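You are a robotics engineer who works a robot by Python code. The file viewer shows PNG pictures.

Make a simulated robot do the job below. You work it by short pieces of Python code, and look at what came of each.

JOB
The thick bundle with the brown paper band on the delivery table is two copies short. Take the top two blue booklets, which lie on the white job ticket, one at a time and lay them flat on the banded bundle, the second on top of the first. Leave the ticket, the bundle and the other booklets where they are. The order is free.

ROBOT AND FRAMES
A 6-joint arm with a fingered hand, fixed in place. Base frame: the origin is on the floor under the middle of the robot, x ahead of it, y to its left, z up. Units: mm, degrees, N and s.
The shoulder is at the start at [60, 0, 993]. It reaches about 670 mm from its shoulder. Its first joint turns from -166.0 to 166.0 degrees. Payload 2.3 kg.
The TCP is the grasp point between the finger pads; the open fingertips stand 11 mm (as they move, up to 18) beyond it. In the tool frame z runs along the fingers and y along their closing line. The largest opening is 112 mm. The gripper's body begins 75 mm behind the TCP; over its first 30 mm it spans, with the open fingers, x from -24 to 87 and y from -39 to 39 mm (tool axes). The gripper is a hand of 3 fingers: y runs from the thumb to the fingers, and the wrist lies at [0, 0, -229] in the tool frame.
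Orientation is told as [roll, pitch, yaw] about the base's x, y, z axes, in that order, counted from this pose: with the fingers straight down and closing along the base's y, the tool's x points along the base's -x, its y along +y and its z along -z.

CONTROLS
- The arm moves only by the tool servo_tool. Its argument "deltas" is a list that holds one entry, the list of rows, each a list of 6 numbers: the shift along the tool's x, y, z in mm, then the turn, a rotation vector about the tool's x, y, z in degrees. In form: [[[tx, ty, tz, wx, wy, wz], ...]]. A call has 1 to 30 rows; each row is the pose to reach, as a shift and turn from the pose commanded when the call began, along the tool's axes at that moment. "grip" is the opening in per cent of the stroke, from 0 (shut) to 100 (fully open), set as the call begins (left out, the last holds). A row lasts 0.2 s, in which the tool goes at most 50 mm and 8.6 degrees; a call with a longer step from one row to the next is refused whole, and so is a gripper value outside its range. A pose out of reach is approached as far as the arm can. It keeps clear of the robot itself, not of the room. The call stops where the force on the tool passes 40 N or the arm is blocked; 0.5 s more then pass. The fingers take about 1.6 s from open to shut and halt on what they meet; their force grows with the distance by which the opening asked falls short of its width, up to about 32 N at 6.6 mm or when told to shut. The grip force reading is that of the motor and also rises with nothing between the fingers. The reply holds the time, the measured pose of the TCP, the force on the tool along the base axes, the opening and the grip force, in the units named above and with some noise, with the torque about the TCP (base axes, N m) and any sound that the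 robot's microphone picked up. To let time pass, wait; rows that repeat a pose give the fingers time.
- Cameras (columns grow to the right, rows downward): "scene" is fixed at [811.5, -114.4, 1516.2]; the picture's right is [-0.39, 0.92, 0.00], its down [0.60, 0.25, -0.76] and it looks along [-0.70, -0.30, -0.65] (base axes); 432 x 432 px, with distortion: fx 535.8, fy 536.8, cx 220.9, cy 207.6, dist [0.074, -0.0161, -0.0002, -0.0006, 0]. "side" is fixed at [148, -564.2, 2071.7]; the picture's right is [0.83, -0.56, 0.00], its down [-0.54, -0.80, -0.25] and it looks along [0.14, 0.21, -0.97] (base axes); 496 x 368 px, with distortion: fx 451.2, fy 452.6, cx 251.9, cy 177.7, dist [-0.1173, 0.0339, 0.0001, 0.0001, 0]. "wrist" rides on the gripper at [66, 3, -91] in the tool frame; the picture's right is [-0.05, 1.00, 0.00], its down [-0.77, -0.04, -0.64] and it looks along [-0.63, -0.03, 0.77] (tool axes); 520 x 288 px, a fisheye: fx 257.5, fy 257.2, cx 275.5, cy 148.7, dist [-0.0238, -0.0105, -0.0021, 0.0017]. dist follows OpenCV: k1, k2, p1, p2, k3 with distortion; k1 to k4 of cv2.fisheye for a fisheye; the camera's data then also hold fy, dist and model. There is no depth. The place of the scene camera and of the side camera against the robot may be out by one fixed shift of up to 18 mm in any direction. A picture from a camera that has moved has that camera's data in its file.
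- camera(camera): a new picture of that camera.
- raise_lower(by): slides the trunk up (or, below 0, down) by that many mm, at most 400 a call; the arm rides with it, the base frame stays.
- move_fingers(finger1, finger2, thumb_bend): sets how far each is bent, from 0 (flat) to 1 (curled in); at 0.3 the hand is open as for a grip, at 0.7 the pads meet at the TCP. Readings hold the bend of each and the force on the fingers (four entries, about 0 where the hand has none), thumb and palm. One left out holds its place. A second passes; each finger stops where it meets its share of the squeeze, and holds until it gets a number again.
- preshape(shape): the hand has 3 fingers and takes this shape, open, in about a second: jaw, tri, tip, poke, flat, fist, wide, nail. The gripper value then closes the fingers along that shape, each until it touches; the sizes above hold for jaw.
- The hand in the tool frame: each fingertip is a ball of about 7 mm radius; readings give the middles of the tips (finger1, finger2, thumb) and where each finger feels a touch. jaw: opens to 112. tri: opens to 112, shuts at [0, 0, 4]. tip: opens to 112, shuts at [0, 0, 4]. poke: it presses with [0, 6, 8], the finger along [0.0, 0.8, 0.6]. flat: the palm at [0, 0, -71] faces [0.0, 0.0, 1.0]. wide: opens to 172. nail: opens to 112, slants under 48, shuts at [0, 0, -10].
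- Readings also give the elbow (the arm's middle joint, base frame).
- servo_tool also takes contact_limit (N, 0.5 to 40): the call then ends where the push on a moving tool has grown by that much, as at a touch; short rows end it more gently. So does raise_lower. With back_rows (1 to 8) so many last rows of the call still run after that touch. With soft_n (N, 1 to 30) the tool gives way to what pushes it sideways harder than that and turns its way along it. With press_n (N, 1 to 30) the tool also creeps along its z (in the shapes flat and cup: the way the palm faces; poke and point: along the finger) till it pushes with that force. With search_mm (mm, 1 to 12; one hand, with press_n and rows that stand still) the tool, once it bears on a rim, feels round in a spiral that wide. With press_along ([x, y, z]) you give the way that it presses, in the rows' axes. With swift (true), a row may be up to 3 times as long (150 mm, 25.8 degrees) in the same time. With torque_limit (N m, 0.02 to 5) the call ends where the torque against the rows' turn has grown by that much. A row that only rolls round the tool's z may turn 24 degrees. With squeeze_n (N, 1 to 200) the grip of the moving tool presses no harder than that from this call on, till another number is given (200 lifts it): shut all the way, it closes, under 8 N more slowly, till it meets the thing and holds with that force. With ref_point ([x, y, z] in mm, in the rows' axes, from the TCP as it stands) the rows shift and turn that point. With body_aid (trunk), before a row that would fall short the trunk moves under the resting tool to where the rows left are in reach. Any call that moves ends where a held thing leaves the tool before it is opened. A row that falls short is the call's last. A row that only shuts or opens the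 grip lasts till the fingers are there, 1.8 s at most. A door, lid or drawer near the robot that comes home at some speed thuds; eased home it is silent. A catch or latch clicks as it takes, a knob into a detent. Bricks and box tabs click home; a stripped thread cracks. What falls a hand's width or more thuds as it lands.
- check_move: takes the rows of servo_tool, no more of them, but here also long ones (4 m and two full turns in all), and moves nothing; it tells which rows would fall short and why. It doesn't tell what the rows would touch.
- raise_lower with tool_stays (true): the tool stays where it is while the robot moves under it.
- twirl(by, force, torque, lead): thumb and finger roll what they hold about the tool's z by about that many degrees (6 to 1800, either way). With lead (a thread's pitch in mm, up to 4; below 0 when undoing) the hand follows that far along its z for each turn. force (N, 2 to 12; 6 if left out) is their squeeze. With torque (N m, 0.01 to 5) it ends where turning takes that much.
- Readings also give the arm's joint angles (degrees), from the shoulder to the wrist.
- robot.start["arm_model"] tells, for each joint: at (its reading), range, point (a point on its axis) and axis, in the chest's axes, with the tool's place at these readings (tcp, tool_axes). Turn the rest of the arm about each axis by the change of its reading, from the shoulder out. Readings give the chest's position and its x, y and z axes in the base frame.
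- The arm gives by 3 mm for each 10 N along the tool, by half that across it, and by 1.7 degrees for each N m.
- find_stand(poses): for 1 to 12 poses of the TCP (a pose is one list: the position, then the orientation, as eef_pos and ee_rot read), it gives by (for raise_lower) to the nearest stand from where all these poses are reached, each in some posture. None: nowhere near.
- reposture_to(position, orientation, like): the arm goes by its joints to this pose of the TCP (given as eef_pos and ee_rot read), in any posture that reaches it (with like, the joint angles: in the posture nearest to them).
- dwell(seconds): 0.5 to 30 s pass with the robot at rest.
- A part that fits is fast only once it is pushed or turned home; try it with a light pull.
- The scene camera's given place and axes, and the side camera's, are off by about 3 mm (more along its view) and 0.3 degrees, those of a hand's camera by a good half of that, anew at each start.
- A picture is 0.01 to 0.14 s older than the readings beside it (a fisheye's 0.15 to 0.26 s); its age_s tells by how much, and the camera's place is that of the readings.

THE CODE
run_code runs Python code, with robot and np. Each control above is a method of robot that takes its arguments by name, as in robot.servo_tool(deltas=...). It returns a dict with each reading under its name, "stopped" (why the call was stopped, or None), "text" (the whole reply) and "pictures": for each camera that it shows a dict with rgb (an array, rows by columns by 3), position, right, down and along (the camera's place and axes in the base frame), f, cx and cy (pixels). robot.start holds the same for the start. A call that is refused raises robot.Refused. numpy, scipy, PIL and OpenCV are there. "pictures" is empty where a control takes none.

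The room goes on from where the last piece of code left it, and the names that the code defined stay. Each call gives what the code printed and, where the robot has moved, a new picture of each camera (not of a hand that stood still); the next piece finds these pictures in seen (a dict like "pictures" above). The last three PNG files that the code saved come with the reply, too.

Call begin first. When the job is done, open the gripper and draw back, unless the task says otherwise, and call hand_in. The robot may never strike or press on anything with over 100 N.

Request:
begin()

```text
The code runs in /workdir/runs/start0.
t: 0.0
eef_pos: [346.3, -96.6, 1075.4]
ee_rot: [-0.1, -0.2, 0.1]
wrist_force: [-0.6, 0.2, 0.3]
wrist_torque: [0.0, -0.02, 0.01]
finger_gap: 112.0
grasp_force: 0.1
shape: jaw
bend: [0.3, 0.3, 0.3]
finger forces: [0.0, 0.0, 0.0, 0.0, 0.1, 0.1]
fingertips: [[10.3, 61.6, 5.1], [-10.2, 61.9, 4.7], [-0.4, -63.8, 3.4]]
joint angles: [19.0, 24.3, 0.0, 41.2, -63.5, 152.0, -172.5]
elbow: [176.7, -38.9, 1188.8]
trunk travel left (down, up): [-348.0, 242.0]
chest position: [-0.2, 0.2, 992.5]
chest axes: [[1.0, 0.0002, 0.0005], [-0.0002, 1.0, -0.0008], [-0.0005, 0.0008, 1.0]]
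at 0 s; pictures: scene, wrist, side
```

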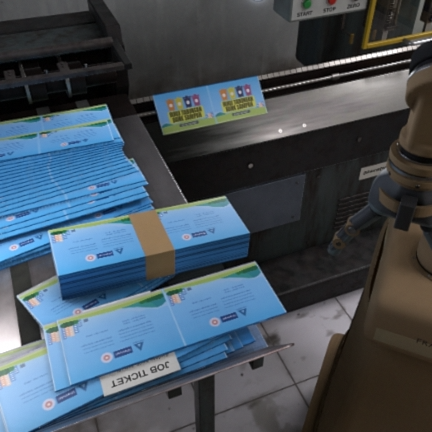

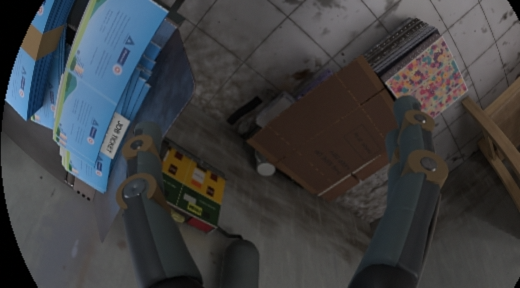

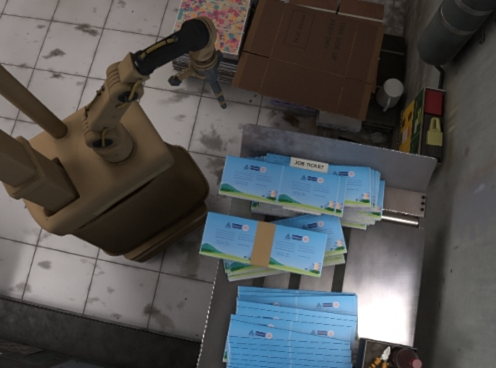

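```python
import cv2, numpy as np, json
from PIL import Image
print(robot.start.keys())
for k,v in robot.start['pictures'].items():
    print(k,{a:(b if a!='rgb' else b.shape) for a,b in v.items()})
print(robot.start['arm_model'])
def up(im,name,s=3,box=None):
    if box: im=im[box[1]:box[3],box[0]:box[2]]
    Image.fromarray(cv2.resize(im,None,fx=s,fy=s,interpolation=cv2.INTER_CUBIC)).save(name)
P=robot.start['pictures']
up(P['scene']['rgb'],'a.png',4,(0,170,320,432))
up(P['side']['rgb'],'b.png',5,(180,110,450,320))
up(P['wrist']['rgb'],'c.png',4,(0,0,260,288))
```

```text
dict_keys(['stopped', 'text', 't', 'eef_pos', 'ee_rot', 'wrist_force', 'wrist_torque', 'finger_gap', 'grasp_force', 'shape', 'bend', 'finger forces', 'fingertips', 'joint angles', 'elbow', 'trunk travel left (down, up)', 'chest position', 'chest axes', 'pictures', 'arm_model'])
scene {'position': array([ 811.5, -114.4, 1516.2]), 'right': array([-0.3906,  0.9206,  0.    ]), 'down': array([ 0.5956,  0.2527, -0.7625]), 'along': array([-0.7019, -0.2978, -0.647 ]), 'f': 535.8, 'cx': 220.9, 'cy': 207.6, 'fy': 536.8, 'dist': array([ 0.074 , -0.0161, -0.0002, -0.0006,  0.    ]), 'model': 'radial', 'age_s': 0.026, 'rgb': (432, 432, 3)}
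wrist {'position': array([ 279.8,  -94.5, 1166.6]), 'right': array([ 0.0485,  0.9988, -0.0016]), 'down': array([ 0.7682, -0.0363,  0.6392]), 'along': array([ 0.6384, -0.0323, -0.7691]), 'f': 257.5, 'cx': 275.5, 'cy': 148.7, 'fy': 257.2, 'dist': array([-0.0238, -0.0105, -0.0021,  0.0017]), 'model': 'fisheye', 'age_s': 0.239, 'rgb': (288, 520, 3)}
side {'position': array([ 148. , -564.2, 2071.7]), 'right': array([ 0.8276, -0.5614,  0.    ]), 'down': array([-0.5437, -0.8015, -0.2492]), 'along': array([ 0.1399,  0.2062, -0.9685]), 'f': 451.2, 'cx': 251.9, 'cy': 177.7, 'fy': 452.6, 'dist': array([-1.173e-01,  3.390e-02,  1.000e-04,  1.000e-04,  0.000e+00]), 'model': 'radial', 'age_s': 0.035, 'rgb': (368, 496, 3)}
{'at': [18.98, 24.35, 0.0, 41.18, -63.52, 152.04, -172.46], 'range': [[-164.0, 164.0], [-84.0, 118.0], [0.0, 0.0], [2.0, 147.0], [-164.0, 164.0], [-164.0, 164.0], [-172.0, 172.0]], 'point': [[60.4, -0.7, -141.2], [60.5, -0.8, 0.1], [87.3, -10.1, 62.6], [175.6, -40.5, 196.1], [222.1, -56.5, 251.3], [345.7, -99.1, 310.7], [345.8, -99.1, 240.7]], 'axis': [[-0.0005, 0.0008, -1.0], [0.3252, 0.9457, 0.0006], [0.0, 0.0, 0.0], [0.3252, 0.9457, 0.0006], [0.8609, -0.2963, 0.4135], [0.8594, 0.1131, -0.4987], [0.0017, 0.0004, -1.0]], 'slides': [False, False, False, False, False, False, False], 'tcp': [346.1, -99.0, 82.0], 'tool_axes': [[-1.0, 0.0009, -0.0017], [0.0009, 1.0, 0.0004], [0.0017, 0.0004, -1.0]]}
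at 0 s; pictures: a.png, b.png, c.png
```

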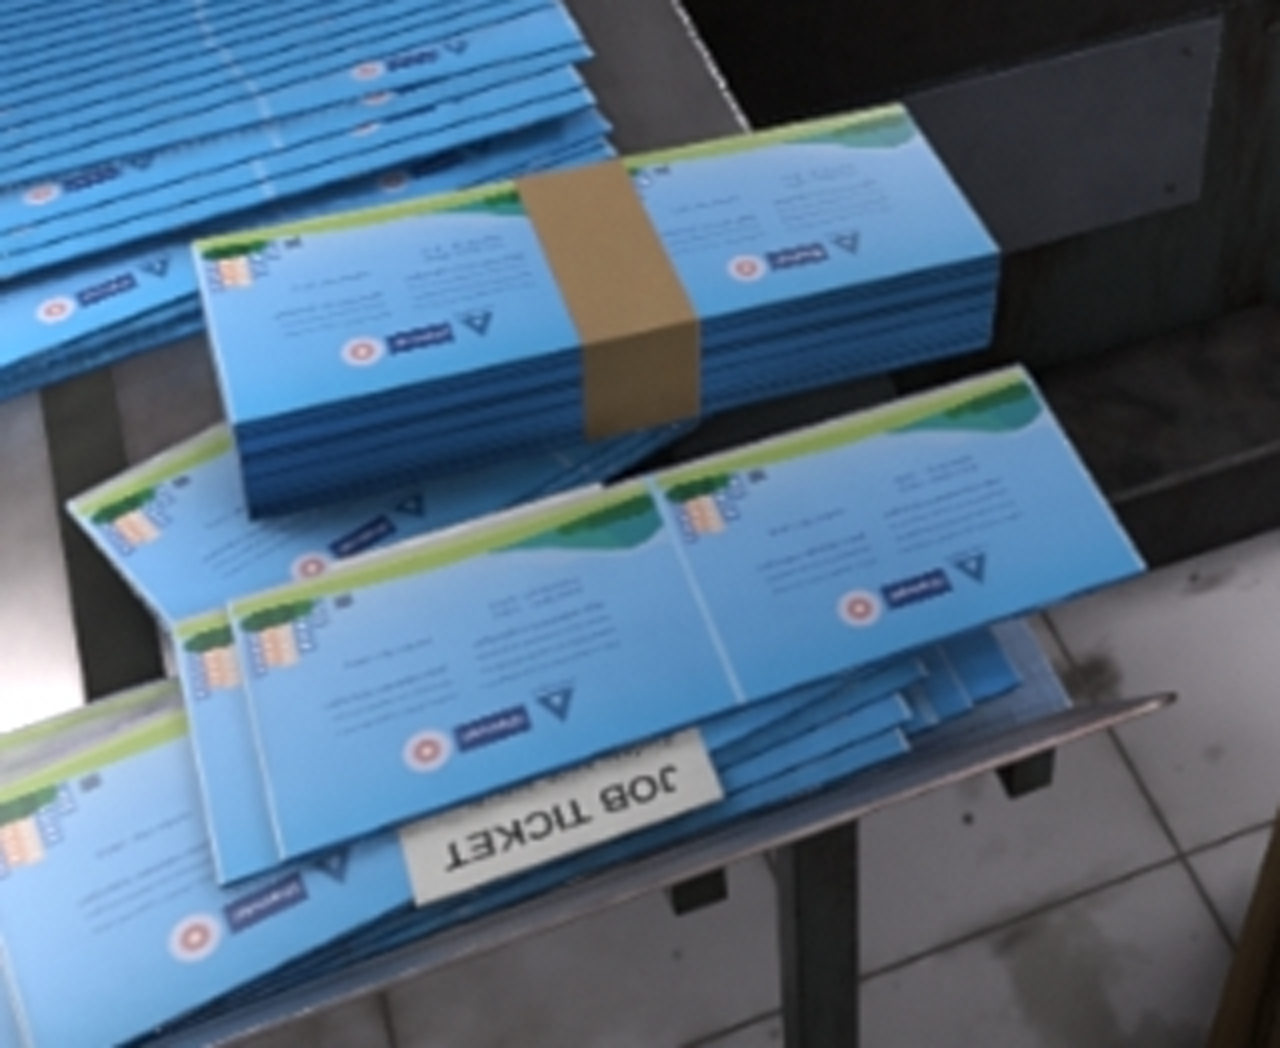

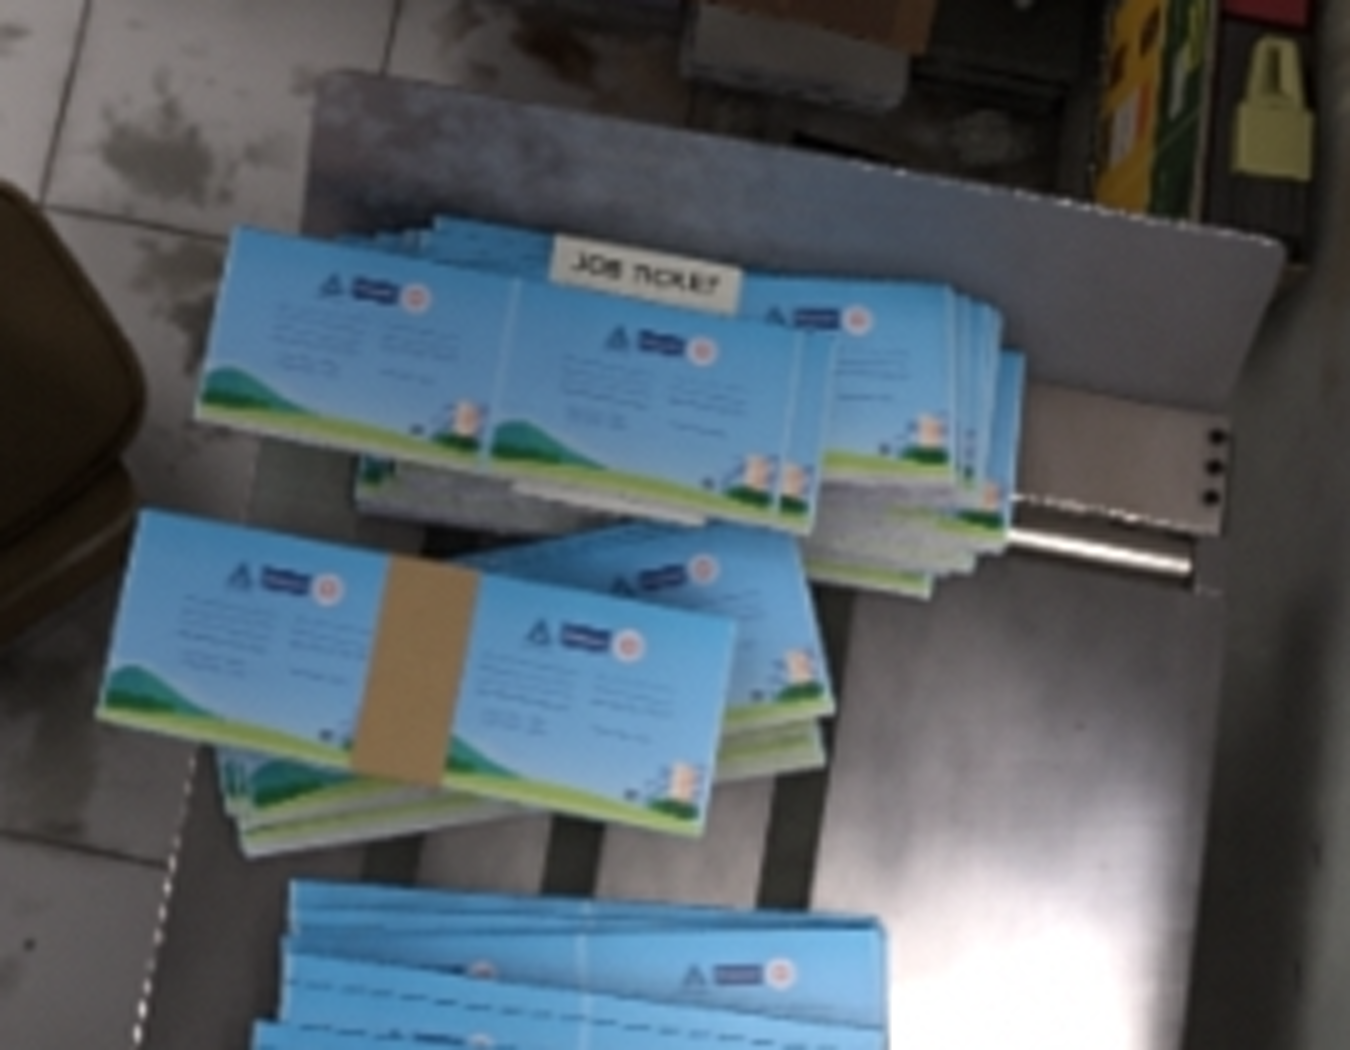

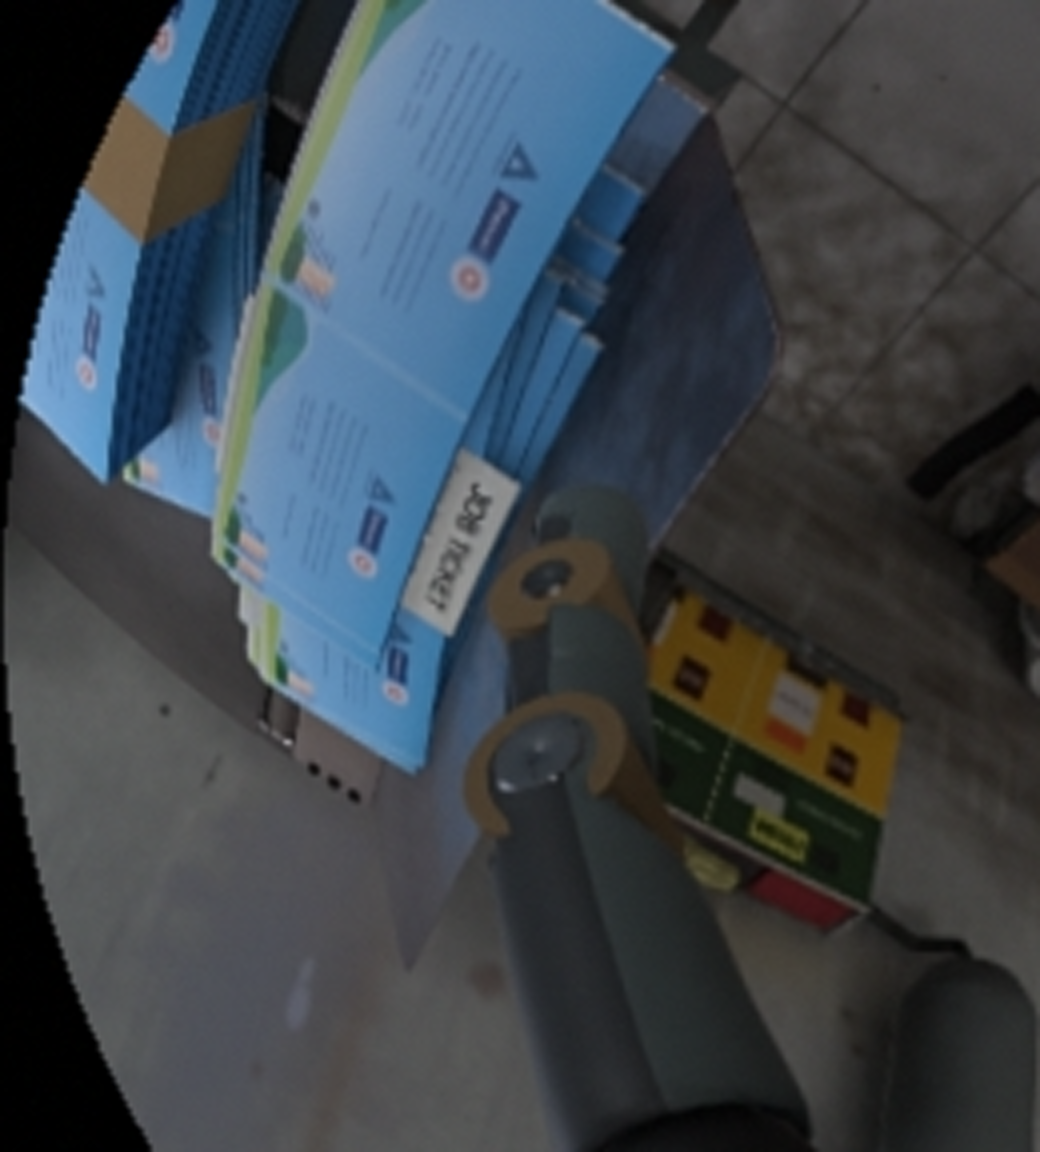

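```python
from scipy.spatial.transform import Rotation as Rot
from scipy.optimize import least_squares
np.set_printoptions(precision=1,suppress=True,linewidth=160)
def Kof(c): return np.array([[c['f'],0,c['cx']],[0,c['fy'],c['cy']],[0,0,1.]])
def Rc(c): return np.array([c['right'],c['down'],c['along']])
def ray(c,uv):
    p=np.array(uv,float).reshape(1,1,2)
    if c['model']=='fisheye': n=cv2.fisheye.undistortPoints(p,Kof(c),np.array(c['dist'],float)[:4]).ravel()
    else: n=cv2.undistortPoints(p,Kof(c),np.array(c['dist'],float)).ravel()
    d=Rc(c).T@np.array([n[0],n[1],1]); return np.array(c['position'],float),d/np.linalg.norm(d)
def proj(c,X):
    X=np.atleast_2d(np.array(X,float)); q=(X-np.array(c['position']))@Rc(c).T
    if c['model']=='fisheye':
        r=np.hypot(q[:,0],q[:,1]); th=np.arctan2(r,q[:,2]); k=c['dist']
        td=th*(1+k[0]*th**2+k[1]*th**4+k[2]*th**6+k[3]*th**8)
        s=td/np.maximum(r,1e-9)
        return np.c_[c['f']*q[:,0]*s+c['cx'],c['fy']*q[:,1]*s+c['cy']]
    uv,_=cv2.projectPoints(q.reshape(-1,1,3),np.zeros(3),np.zeros(3),Kof(c),np.array(c['dist'],float))
    return uv.reshape(-1,2)
def tri(rs):
    A=np.zeros((3,3));b=np.zeros(3)
    for o,d in rs:
        M=np.eye(3)-np.outer(d,d);A+=M;b+=M@o
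    X=np.linalg.solve(A,b)
    return X,[round(float(np.linalg.norm(np.cross(X-o,d))),1) for o,d in rs]
def onz(c,uv,z):
    o,d=ray(c,uv); return o+d*(z-o[2])/d[2]
def un(p,s,off=(0,0)): return ((p[0]+.5)/s-.5+off[0],(p[1]+.5)/s-.5+off[1])
sc=lambda p:ray(P['scene'],un(p,4,(0,170)))
sd=lambda p:ray(P['side'],un(p,5,(180,110)))
wr=lambda p:ray(P['wrist'],un(p,4))
pts={'A':[sc((229,601)),sd((776,527))],'B':[sc((1022,365)),sd((196,417))],'C':[sc((1146,568)),sd((236,227)),wr((676,45))],'D':[sc((281,860)),sd((802,331))],
'A2':[sc((174,626)),sd((810,533)),wr((213,557))],'D2':[sc((220,884)),sd((838,336)),wr((380,672))],
'bA':[sc((193,242)),sd((700,835))],'bB':[sc((901,103)),sd((98,716))],'bC':[sc((1000,251)),sd((143,510))],'bD':[sc((236,423)),sd((737,621)),wr((108,482))],
'tk1':[sc((723,795)),sd((556,236)),wr((519,483))],'tk2':[sc((417,906)),sd((744,268)),wr((451,634))],
'plate':[sc((1175,697)),sd((322,74)),wr((780,350))],'pile':[sc((909,749)),sd((436,215)),wr((603,345))],'under':[sc((68,503)),sd((833,712))]}
for k,v in pts.items(): print(k,*tri(v), tri(v[:2]))
```

```text
A [ 447.9 -523.4  883.7] [3.6, 3.6] (array([ 447.9, -523.4,  883.7]), [3.6, 3.6])
B [ 223.5 -299.2  882.3] [3.5, 3.5] (array([ 223.5, -299.2,  882.3]), [3.5, 3.5])
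C [ 303.6 -220.2  880.2] [4.1, 5.1, 4.7] (array([ 300.6, -221.4,  879.3]), [3.7, 3.7])
D [ 525.7 -445.1  881.3] [4.4, 4.4] (array([ 525.7, -445.1,  881.3]), [4.4, 4.4])
A2 [ 464.5 -535.2  884.5] [3.2, 6.1, 3.6] (array([ 462.3, -536.6,  880.3]), [4.1, 4.1])
D2 [ 542.3 -456.6  883.1] [4.1, 5.4, 4.0] (array([ 540.3, -458.3,  881.4]), [4.2, 4.2])
bA [ 316.  -630.5  909.8] [4.6, 4.6] (array([ 316. , -630.5,  909.8]), [4.6, 4.6])
bB [  94.1 -406.1  889.9] [4.4, 4.4] (array([  94.1, -406.1,  889.9]), [4.4, 4.4])
bC [ 172.3 -328.   891.5] [3.9, 3.9] (array([ 172.3, -328. ,  891.5]), [3.9, 3.9])
bD [ 397.  -551.5  914.5] [2.9, 5.3, 3.4] (array([ 394.7, -552.6,  912.3]), [3.7, 3.7])
tk1 [ 448.4 -323.5  879.5] [4.1, 6.1, 3.8] (array([ 445.9, -324.5,  875.8]), [4.5, 4.5])
tk2 [ 522.8 -396.5  880. ] [3.6, 4.9, 2.7] (array([ 521.3, -397.6,  877.4]), [3.9, 3.9])
plate [ 385.1 -187.6  926.8] [4.6, 6.4, 4.8] (array([ 381.7, -188.4,  922.6]), [4.5, 4.5])
pile [ 402.  -274.3  870. ] [4.4, 5.9, 4.1] (array([ 399.3, -275.3,  867.2]), [4.5, 4.5])
under [ 420.  -621.5  863.4] [5.1, 5.1] (array([ 420. , -621.5,  863.4]), [5.1, 5.1])
at 0 s; pictures: none, as the robot has not moved
```

```python
R0=np.diag([-1.,1,-1])
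def Rof(e): return Rot.from_euler('xyz',e,degrees=True).as_matrix()@R0
def eul(R): return Rot.from_matrix(R@R0.T).as_euler('xyz',degrees=True)
U=np.array([1,-1,0])/2**.5; V=np.array([1,1,0])/2**.5; Z=np.array([0,0,1.])
W=np.array([U,V,Z]).T
def B(u,v,z): return W@np.array([u,v,z],float)
def uvz(X): return np.array(X)@W
def Rg(yaw=0,pitch=0,up=1,roll=0):
    # tool z along +u turned by yaw about Z (ccw), pitched down by pitch; fingers up if up=1
    z=U; y=Z*up; x=np.cross(y,z); R=np.array([x,y,z]).T
    return Rot.from_rotvec(Z*np.radians(yaw)).as_matrix()@Rot.from_rotvec(V*np.radians(pitch)).as_matrix()@Rot.from_rotvec(U*np.radians(roll)).as_matrix()@R
print(Rg(0,20)[:,2]*100)
for k,v in pts.items(): print(k,uvz(tri(v[:2])[0]))
for upp in (1,-1):
  for yaw in (0,-20,-45,-70,-90,20,45):
    for pitch in (0,):
        R=Rg(yaw,pitch,upp); e=list(eul(R))
        poses=[list(B(379,0,882))+e,list(B(340,0,882))+e,list(B(379,0,940))+e,list(B(345,-166,940))+e,list(B(345,-166,892))+e]
        try:
            r=robot.find_stand(poses=[[float(a) for a in p] for p in poses]); print(upp,yaw,pitch,r['text'].replace('\n',' | '))
        except Exception as ex: print(upp,yaw,ex)
```

```text
[ 66.4 -66.4 -34.2]
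A [686.8 -53.4 883.7]
B [369.6 -53.5 882.3]
C [369.1  56.1 879.3]
D [686.5  56.9 881.3]
A2 [706.4 -52.5 880.3]
D2 [706.2  58.  881.4]
bA [ 669.2 -222.4  909.8]
bB [ 353.7 -220.6  889.9]
bC [ 353.8 -110.1  891.5]
bD [ 669.9 -111.6  912.3]
tk1 [544.8  85.8 875.8]
tk2 [649.7  87.5 877.4]
plate [403.1 136.7 922.6]
pile [477.   87.6 867.2]
under [ 736.4 -142.5  863.4]
1 0 0 by: -300.0
1 -20 0 by: -300.0
1 -45 0 by: -300.0
1 -70 0 by: 0.0
1 -90 0 by: -100.0
1 20 0 by: 100.0
1 45 0 by: -100.0
-1 0 0 by: -300.0
-1 -20 0 by: -300.0
-1 -45 0 by: -300.0
-1 -70 0 by: 0.0
-1 -90 0 by: -100.0
-1 20 0 by: 100.0
-1 45 0 by: -100.0
at 0 s; pictures: scene, wrist, side
```

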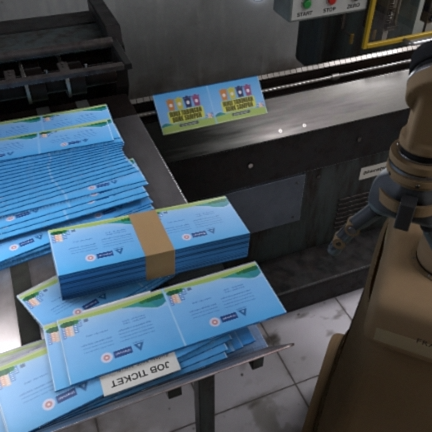

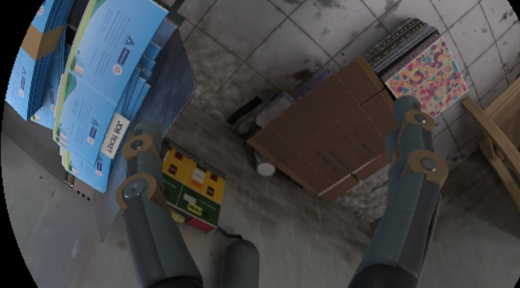

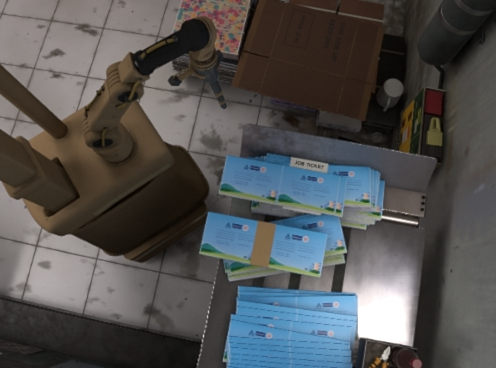

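```python
def gam(im,g=0.6): return (255*(im/255.)**g).astype(np.uint8)
up(gam(P['side']['rgb']),'a.png',3)
up(gam(P['scene']['rgb']),'b.png',3)
up(gam(P['wrist']['rgb']),'c.png',3)
```

```text
at 0 s; pictures: a.png, b.png, c.png
```

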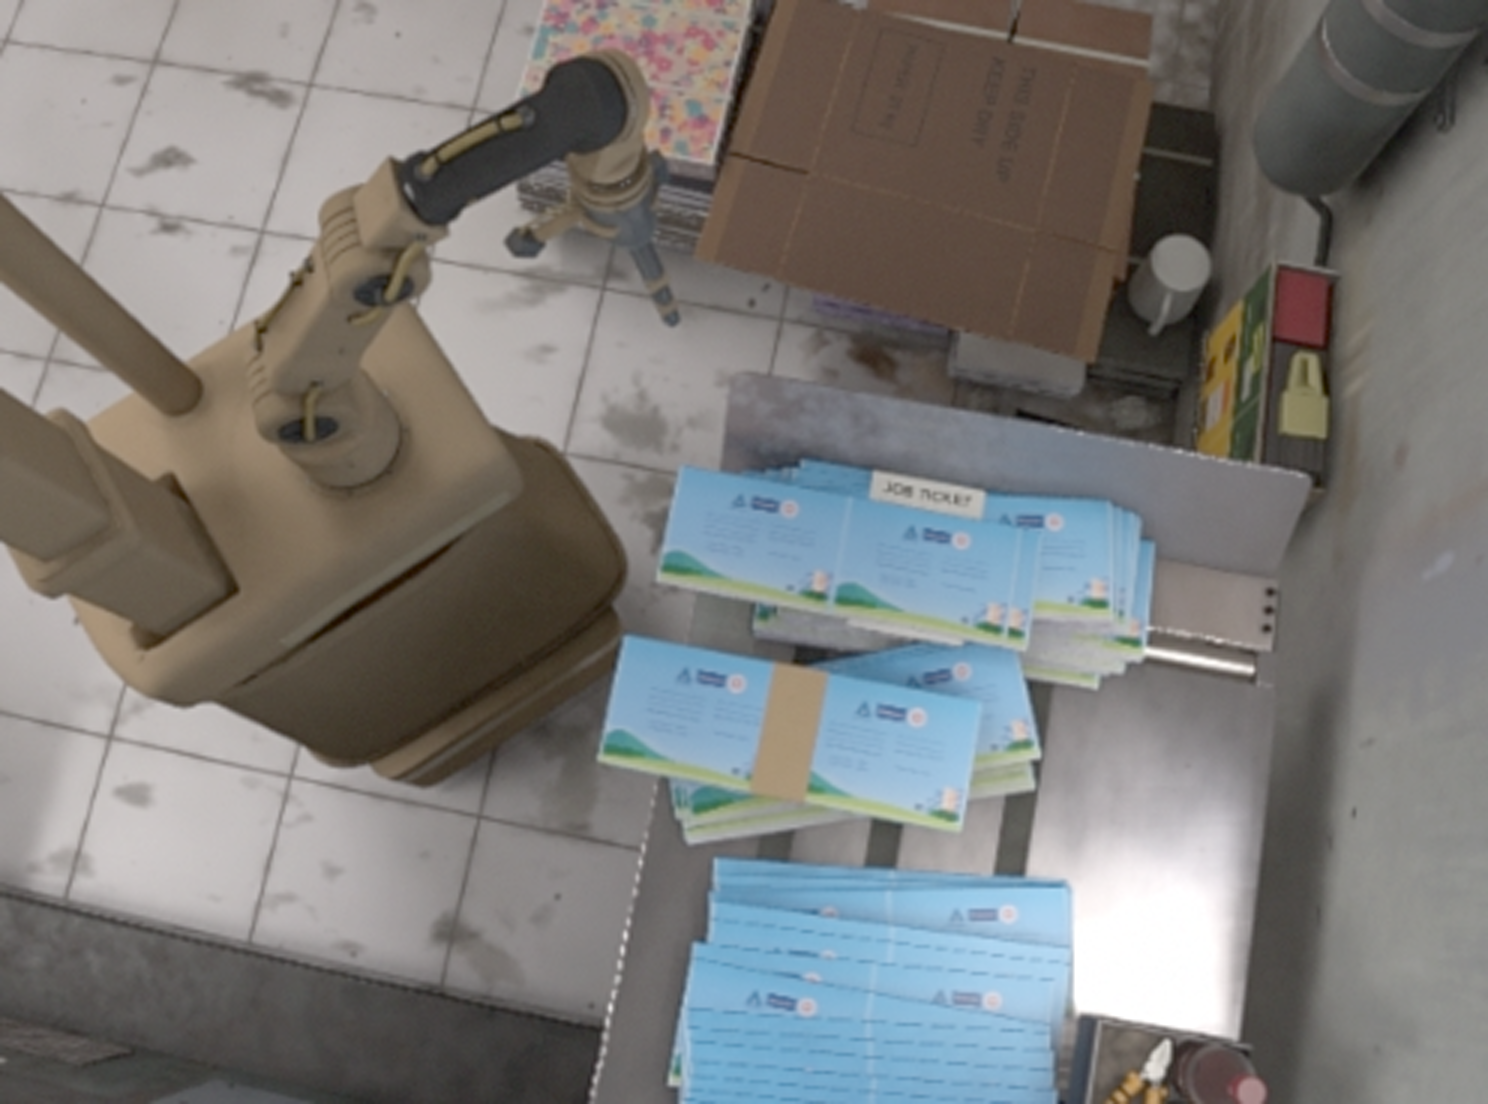

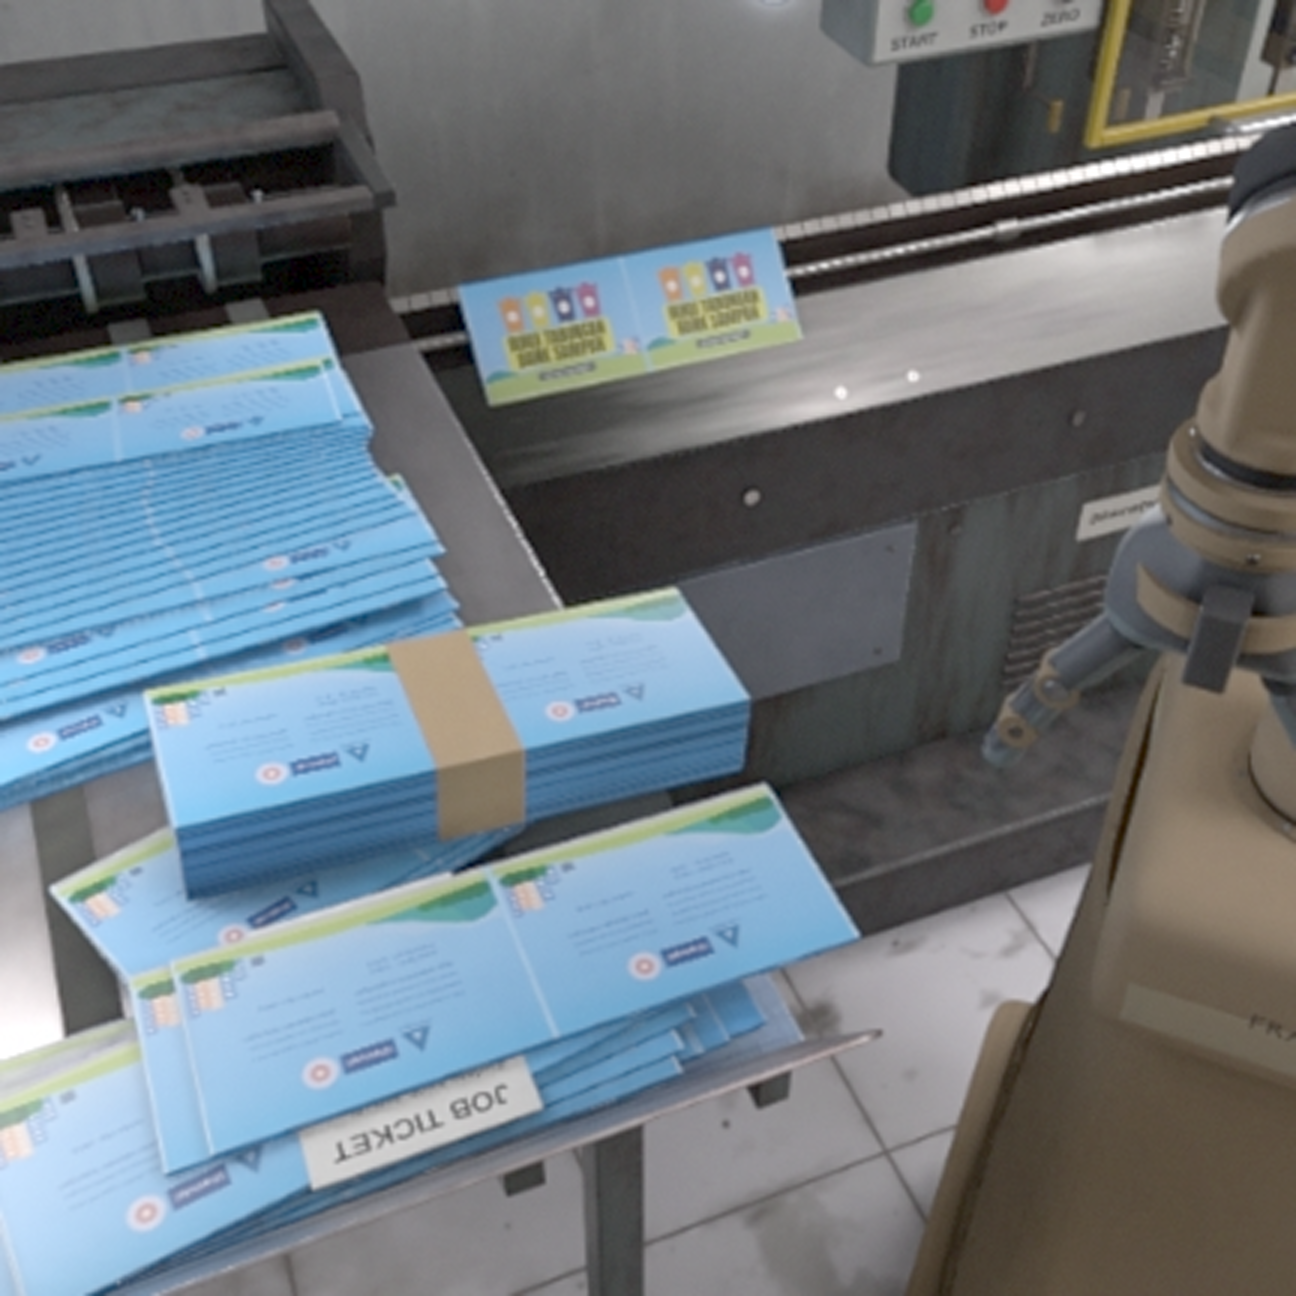

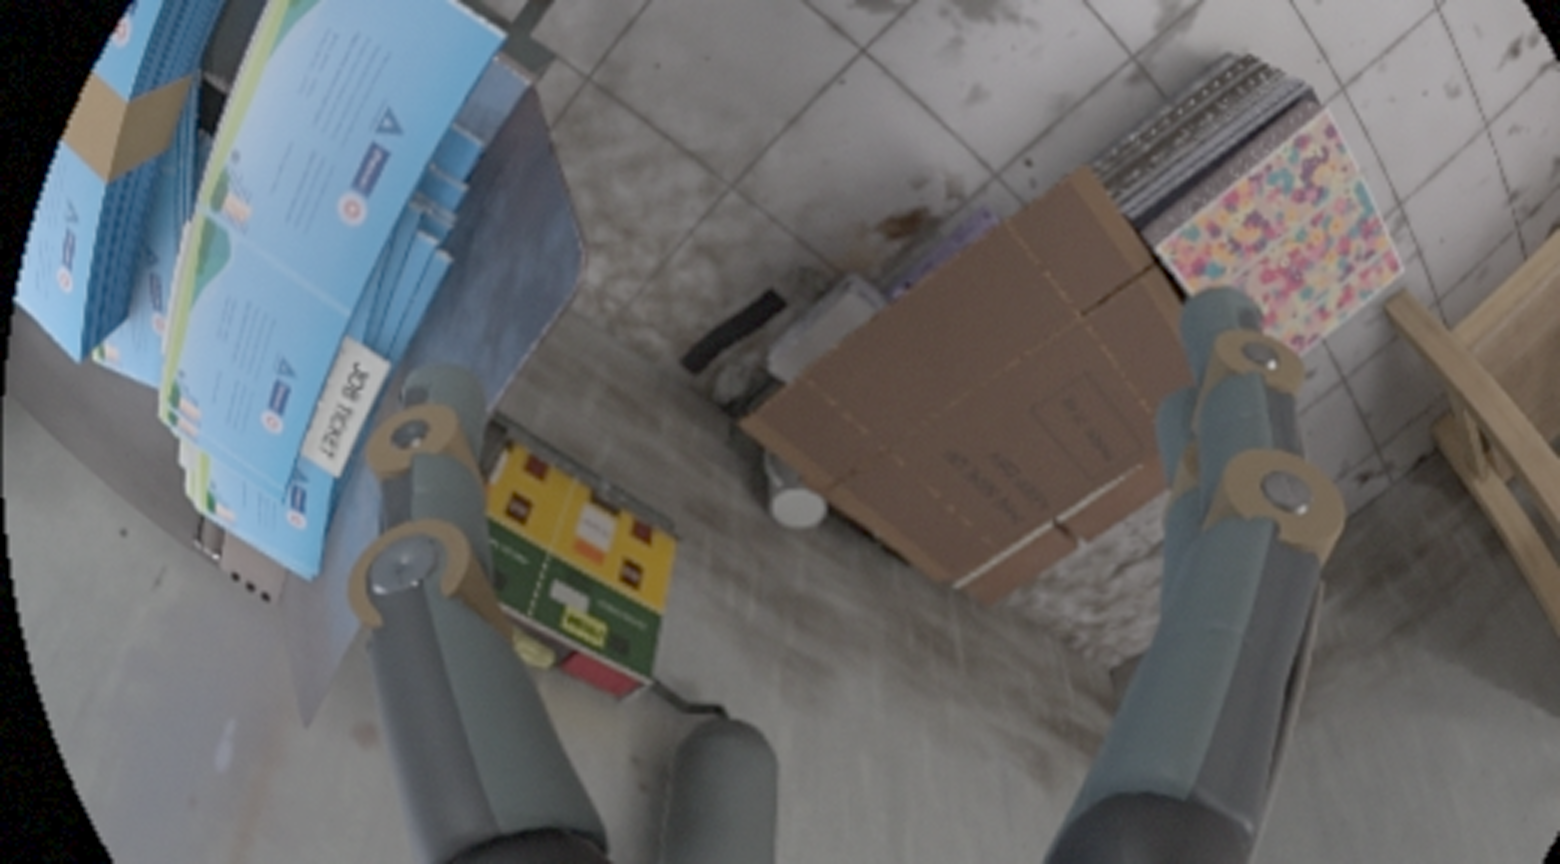

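```python
AM=robot.start['arm_model']
at=np.array(AM['at']);rng=np.array(AM['range']);pt=np.array(AM['point']);ax=np.array(AM['axis'])
idx=[0,1,3,4,5,6]
def FK(q,chest):
    R=np.eye(3);t=np.zeros(3);ps=[]
    for i in idx:
        ps.append(R@pt[i]+t+chest)
        a=ax[i]/np.linalg.norm(ax[i]); Ri=Rot.from_rotvec(a*np.radians(q[i]-at[i])).as_matrix()
        t=t+R@(pt[i]-Ri@pt[i]); R=R@Ri
    return R@np.array(AM['tcp'])+t+chest, R@np.array(AM['tool_axes']).T, np.array(ps)
def IK(p,R,chest,q0):
    def f(x):
        q=np.zeros(7);q[idx]=x;a,b,_=FK(q,chest)
        return np.r_[a-p,200*Rot.from_matrix(b@R.T).as_rotvec()]
    x0=np.clip(np.array(q0)[idx],rng[idx,0]+.01,rng[idx,1]-.01)
    s=least_squares(f,x0,bounds=(rng[idx,0],rng[idx,1]),max_nfev=40)
    q=np.zeros(7);q[idx]=s.x;return q,np.linalg.norm(s.fun)
def allIK(p,R,chest,n=30):
    out=[];g=np.random.default_rng(0)
    for k in range(n):
        q0=g.uniform(rng[:,0],rng[:,1]+1e-9);q,e=IK(p,R,chest,q0)
        if e<1 and not any(np.abs(q-o).max()<2 for o in out): out.append(q)
    return out
last=robot.start
def rep(r):
    global last; last=r
    R=Rof(r['ee_rot'])
    print('t',r['t'],'uvz',uvz(r['eef_pos']),'rot',r['ee_rot'],'F',uvz(r['wrist_force']),'T',np.round(uvz(r['wrist_torque'])*1000),'gap',r['finger_gap'],'gf',r['grasp_force'],'stop',r['stopped'])
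    print('   q',r['joint angles'],'chest z',r['chest position'][2],'ff',r['finger forces'])
    return r
for dz in (-340,-300,-200,-100,0,100,240):
  for yaw in (0,-20,20):
    for upp in (1,-1):
        s=allIK(B(379,0,882),Rg(yaw,0,upp),np.array([0,0,992.5+dz]),12)
        print(dz,yaw,upp,[np.round(q[idx]).astype(int).tolist() for q in s])
```

```text
-340 0 1 [[67, -32, 125, -77, -25, 89], [67, -32, 125, 90, 25, -103]]
-340 0 -1 [[67, -32, 125, -77, -25, -91], [67, -32, 125, 90, 25, 77]]
-340 -20 1 [[28, -30, 123, -106, 43, 85], [28, -30, 123, 96, -43, -72]]
-340 -20 -1 [[28, -30, 123, -106, 43, -95], [28, -30, 123, 96, -43, 108]]
-340 20 1 [[90, -18, 115, 72, 77, -120], [90, -18, 116, -65, -77, 104]]
-340 20 -1 [[90, -18, 115, 72, 77, 60], [90, -18, 115, -65, -77, -76]]
-300 0 1 [[67, -32, 136, -52, -29, 64], [67, -32, 136, 113, 29, -130]]
-300 0 -1 [[67, -32, 136, -52, -29, -116], [67, -32, 136, 113, 29, 50]]
-300 -20 1 [[28, -29, 134, -121, 45, 102], [28, -29, 134, 83, -45, -54]]
-300 -20 -1 [[28, -29, 134, -121, 45, -78], [28, -29, 134, 83, -45, 126]]
-300 20 1 [[90, -17, 126, 76, 78, -132], [90, -17, 126, -59, -78, 92]]
-300 20 -1 [[90, -17, 126, 76, 78, 48], [90, -17, 126, -59, -78, -88]]
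-200 0 1 []
-200 0 -1 []
-200 -20 1 []
-200 -20 -1 []
-200 20 1 [[90, -5, 144, 84, 88, -168], [90, -5, 144, -45, -88, 64]]
-200 20 -1 [[90, -5, 144, 84, 88, 12], [90, -5, 144, -45, -88, -116]]
-100 0 1 []
-100 0 -1 []
-100 -20 1 []
-100 -20 -1 []
-100 20 1 []
-100 20 -1 []
0 0 1 []
0 0 -1 []
0 -20 1 []
0 -20 -1 []
0 20 1 [[90, 57, 141, -25, -121, 25], [90, 57, 141, 73, 121, 122]]
0 20 -1 [[90, 57, 141, 73, 121, -58], [90, 57, 141, -25, -121, -155]]
100 0 1 []
100 0 -1 []
100 -20 1 []
100 -20 -1 []
100 20 1 [[90, 84, 120, -23, -125, 21], [90, 84, 120, 69, 125, 114]]
100 20 -1 [[90, 84, 120, 69, 125, -66], [90, 84, 120, -23, -125, -159]]
240 0 1 []
240 0 -1 []
240 -20 1 []
240 -20 -1 []
240 20 1 []
240 20 -1 []
at 0 s; pictures: none, as the robot has not moved
```

```python
r=robot.servo_tool(deltas=[[[0,0,0,0,0,0]]*3],grip=8); print(r['text'])
r=rep(robot.dwell(seconds=0.5))
c=robot.camera(camera='wrist')['pictures']['wrist']; up(gam(c['rgb']),'a.png',3)
c=robot.camera(camera='scene')['pictures']['scene']; up(gam(c['rgb']),'b.png',6,(300,140,432,320))
```

```text
t: 3.7
eef_pos: [346.3, -97.6, 1074.1]
ee_rot: [-0.1, -0.2, 0.1]
wrist_force: [0.0, -0.1, -0.1]
mean force: [-0.04, 0.1, 0.14]
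wrist_torque: [0.01, 0.03, -0.02]
finger_gap: 9.3
grasp_force: 0.0
shape: jaw
bend: [0.67, 0.67, 0.66]
finger forces: [0.0, 0.0, 0.0, 0.0, 0.0, 0.1]
fingertips: [[9.7, 10.8, 4.7], [-10.4, 12.0, 5.6], [-0.2, -11.5, 2.8]]
joint angles: [19.1, 24.3, 0.0, 41.5, -62.9, 151.2, -172.0]
elbow: [176.7, -38.9, 1188.8]
joints allow a turn about the tool's z of: [340.0, 0.0]
trunk travel left (down, up): [-348.0, 242.0]
chest position: [-0.2, 0.2, 992.5]
chest axes: [[1.0, 0.0, 0.0005], [0.0, 1.0, -0.0008], [-0.0005, 0.0008, 1.0]]
t 4.2 uvz [ 313.7  175.9 1074.1] rot [-0.1, -0.2, 0.1] F [-0.4 -0.   0.3] T [ 7.  7. 20.] gap 9.3 gf 0.1 stop None
   q [19.1, 24.3, 0.0, 41.5, -62.9, 151.3, -172.0] chest z 992.5 ff [0.1, 0.0, 0.1, 0.0, 0.1, 0.0]
at 4 s; pictures: scene, wrist, side, a.png, b.png
```

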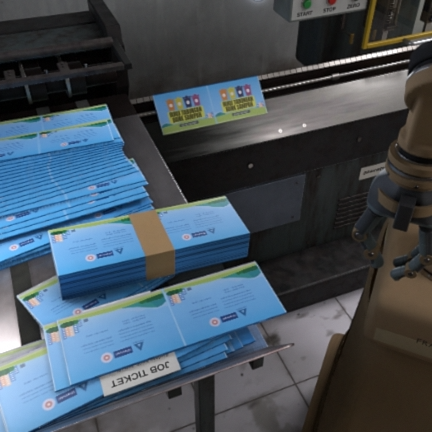

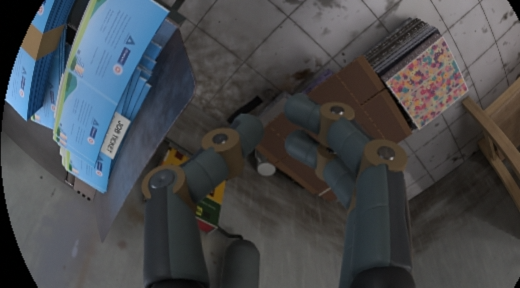

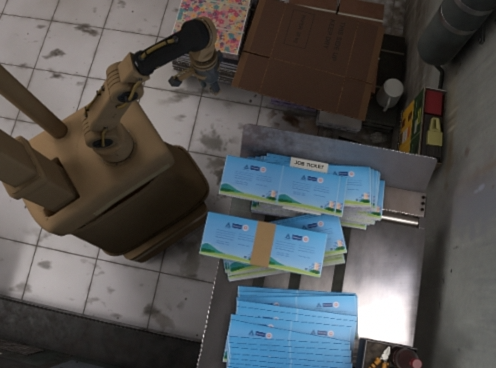

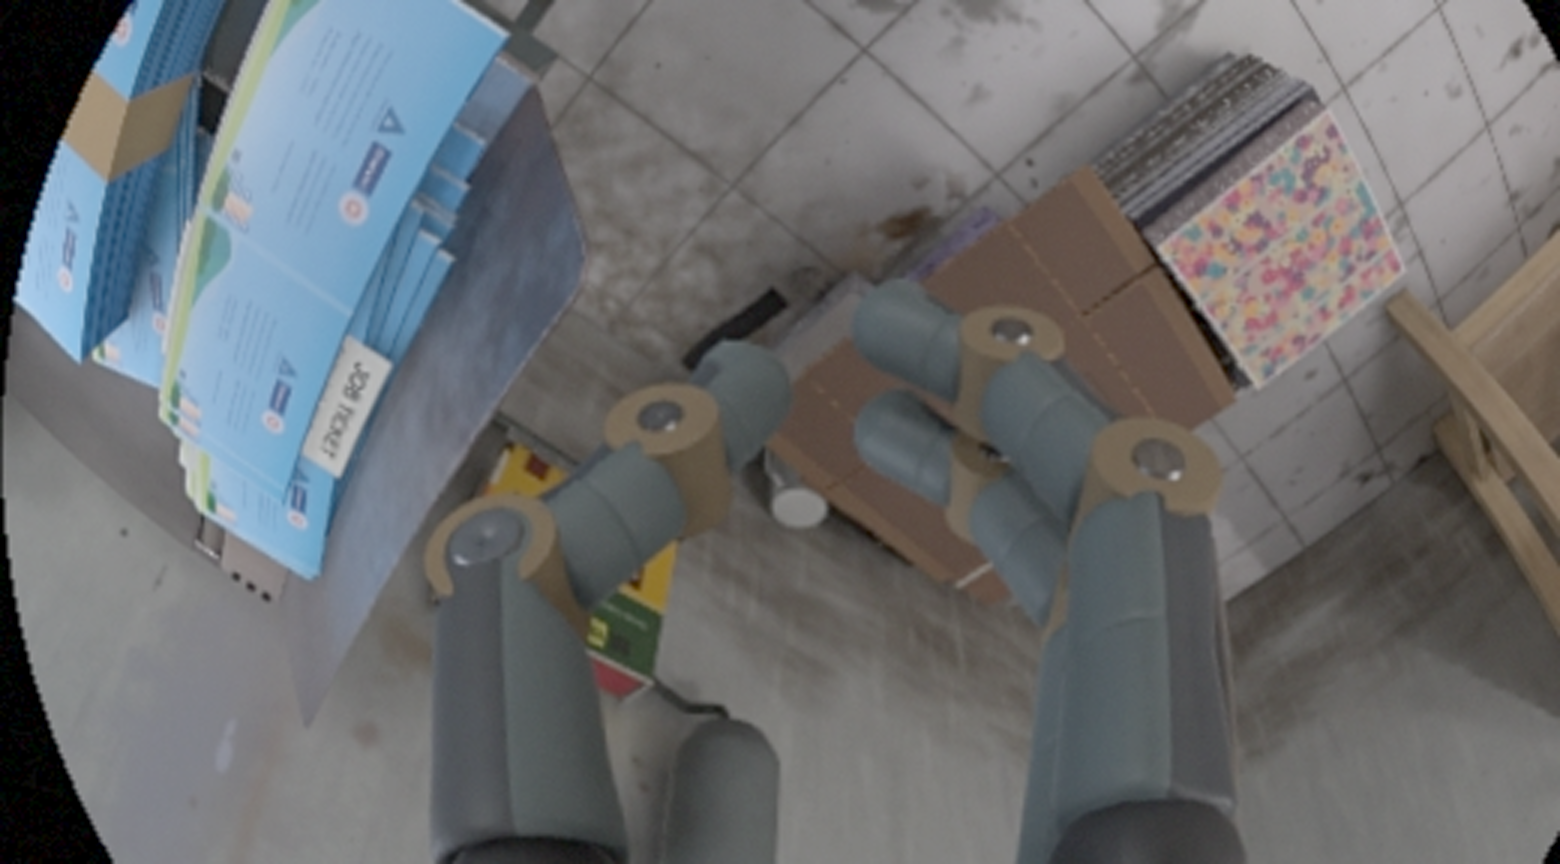

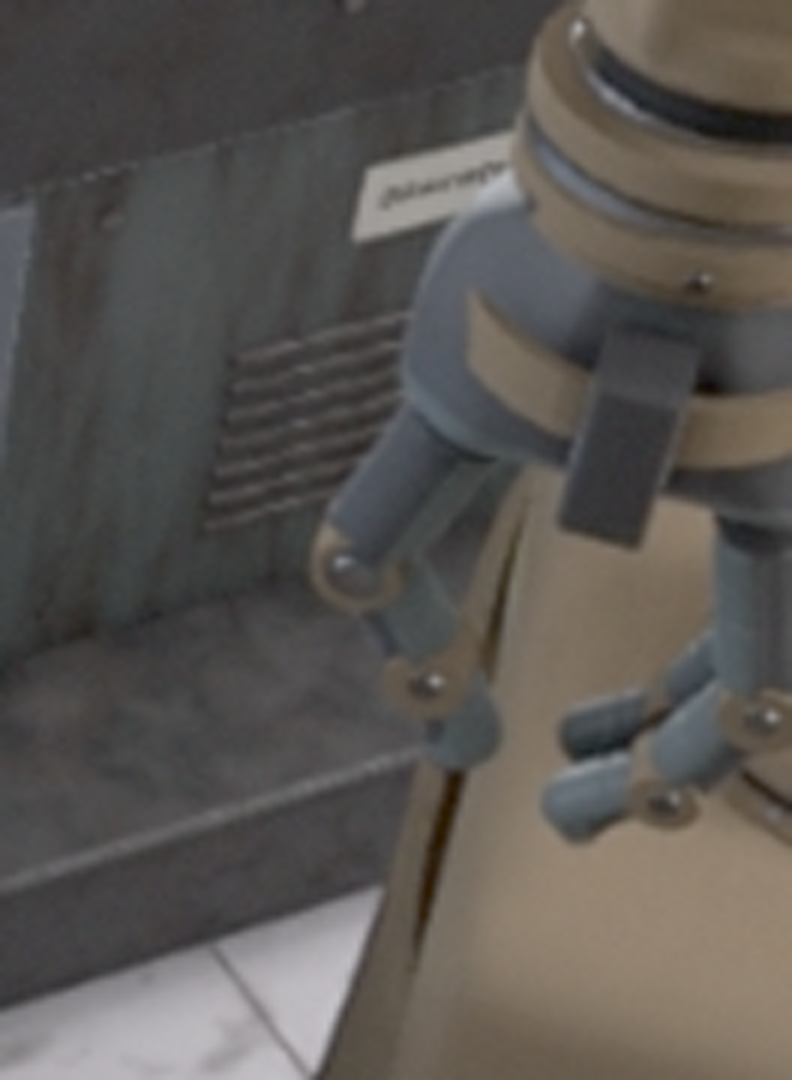

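```python
ch=np.array(last['chest position']); qn=np.array(last['joint angles'])
for roll in (90,-90): print(roll, uvz(Rg(0,0,-1,roll).T)*10)
Rt=Rg(0,0,-1,-90)
for p in [B(400,0,1290),B(420,0,1270)]:
    for q in allIK(p,Rt,ch,20):
        print(q)
        tr=[FK(qn+(q-qn)*s,ch)[0] for s in np.linspace(0,1,7)]
        print(np.array(tr).round().tolist())
```

```text
90 [[  0.  -0. -10.]
 [  0.  10.  -0.]
 [ 10.  -0.   0.]]
-90 [[  0.  -0.  10.]
 [ -0. -10.  -0.]
 [ 10.  -0.  -0.]]
[  63.2  -23.7    0.   100.9 -117.3  -25.6 -137.6]
[[346.0, -100.0, 1074.0], [297.0, -245.0, 1117.0], [246.0, -341.0, 1209.0], [221.0, -375.0, 1309.0], [233.0, -362.0, 1370.0], [265.0, -325.0, 1365.0], [283.0, -283.0, 1290.0]]
[ 63.2 -23.7   0.  100.9  49.6  25.6  29.5]
[[346.0, -100.0, 1074.0], [345.0, -129.0, 1086.0], [355.0, -151.0, 1105.0], [369.0, -174.0, 1139.0], [371.0, -204.0, 1188.0], [346.0, -243.0, 1244.0], [283.0, -283.0, 1290.0]]
[-116.8  -72.4    0.   100.9   90.5 -159.4  -10.4]
[[346.0, -100.0, 1074.0], [429.0, -5.0, 1168.0], [398.0, 168.0, 1356.0], [212.0, 168.0, 1545.0], [119.0, -47.0, 1583.0], [194.0, -229.0, 1451.0], [283.0, -283.0, 1290.0]]
[  60.9  -20.7    0.   104.4 -105.9  -19.7 -153.3]
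[[346.0, -100.0, 1074.0], [302.0, -235.0, 1107.0], [258.0, -331.0, 1181.0], [237.0, -376.0, 1265.0], [245.0, -375.0, 1322.0], [274.0, -345.0, 1325.0], [297.0, -297.0, 1270.0]]
[ 60.9 -20.7   0.  104.3  64.   19.7  16.9]
[[346.0, -100.0, 1074.0], [350.0, -121.0, 1081.0], [369.0, -137.0, 1099.0], [391.0, -156.0, 1133.0], [397.0, -190.0, 1184.0], [369.0, -241.0, 1237.0], [297.0, -297.0, 1270.0]]
[-119.2  -78.7    0.   104.3   81.5 -152.7  -18.5]
[[346.0, -100.0, 1074.0], [423.0, -6.0, 1170.0], [389.0, 161.0, 1354.0], [199.0, 163.0, 1540.0], [100.0, -56.0, 1582.0], [187.0, -250.0, 1450.0], [297.0, -297.0, 1270.0]]
at 4 s; pictures: none, as the robot has not moved
```

```python
fl=lambda a:[float(x) for x in a]
r=rep(robot.reposture_to(position=fl(B(400,0,1310)),orientation=fl(eul(Rt)),like=[63,-24,0,101,50,26,30]))
views=[]
def snap(name=None,s=3,g=0.8):
    c=robot.camera(camera='wrist')['pictures']['wrist']; views.append(c)
    if name: up(gam(c['rgb'],g),name,s)
    print('view',len(views)-1,'cam uvz',uvz(c['position'])); return c
if not r['stopped']:
    r=rep(robot.raise_lower(by=-200)); robot.dwell(seconds=0.5); snap('a.png')
```

```text
solution.py:74: UserWarning: Gimbal lock detected. Setting third angle to zero since it is not possible to uniquely determine all angles.
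t 8.3 uvz [ 399.7    1.9 1310.6] rot [-141.3, 89.7, -6.4] F [0.4 0.3 0.8] T [ 7. -7.  0.] gap 9.4 gf 0.1 stop None
   q [62.6, -21.4, 0.0, 93.9, 39.4, 28.3, 39.2] chest z 992.9 ff [0.0, 0.0, 0.0, 0.0, 0.1, 0.1]
t 11.2 uvz [ 400.4    0.6 1109.6] rot [-140.7, 89.7, -5.7] F [ 0.8 -0.1 -0.4] T [-21.   7.   0.] gap 9.4 gf 0.1 stop None
   q [62.8, -21.4, 0.0, 94.0, 39.9, 28.4, 38.6] chest z 793.4 ff [0.0, 0.1, 0.0, 0.0, 0.0, 0.0]
view 0 cam uvz [ 309.3   -1.3 1175.9]
at 12 s; pictures: scene, wrist, side, a.png
```

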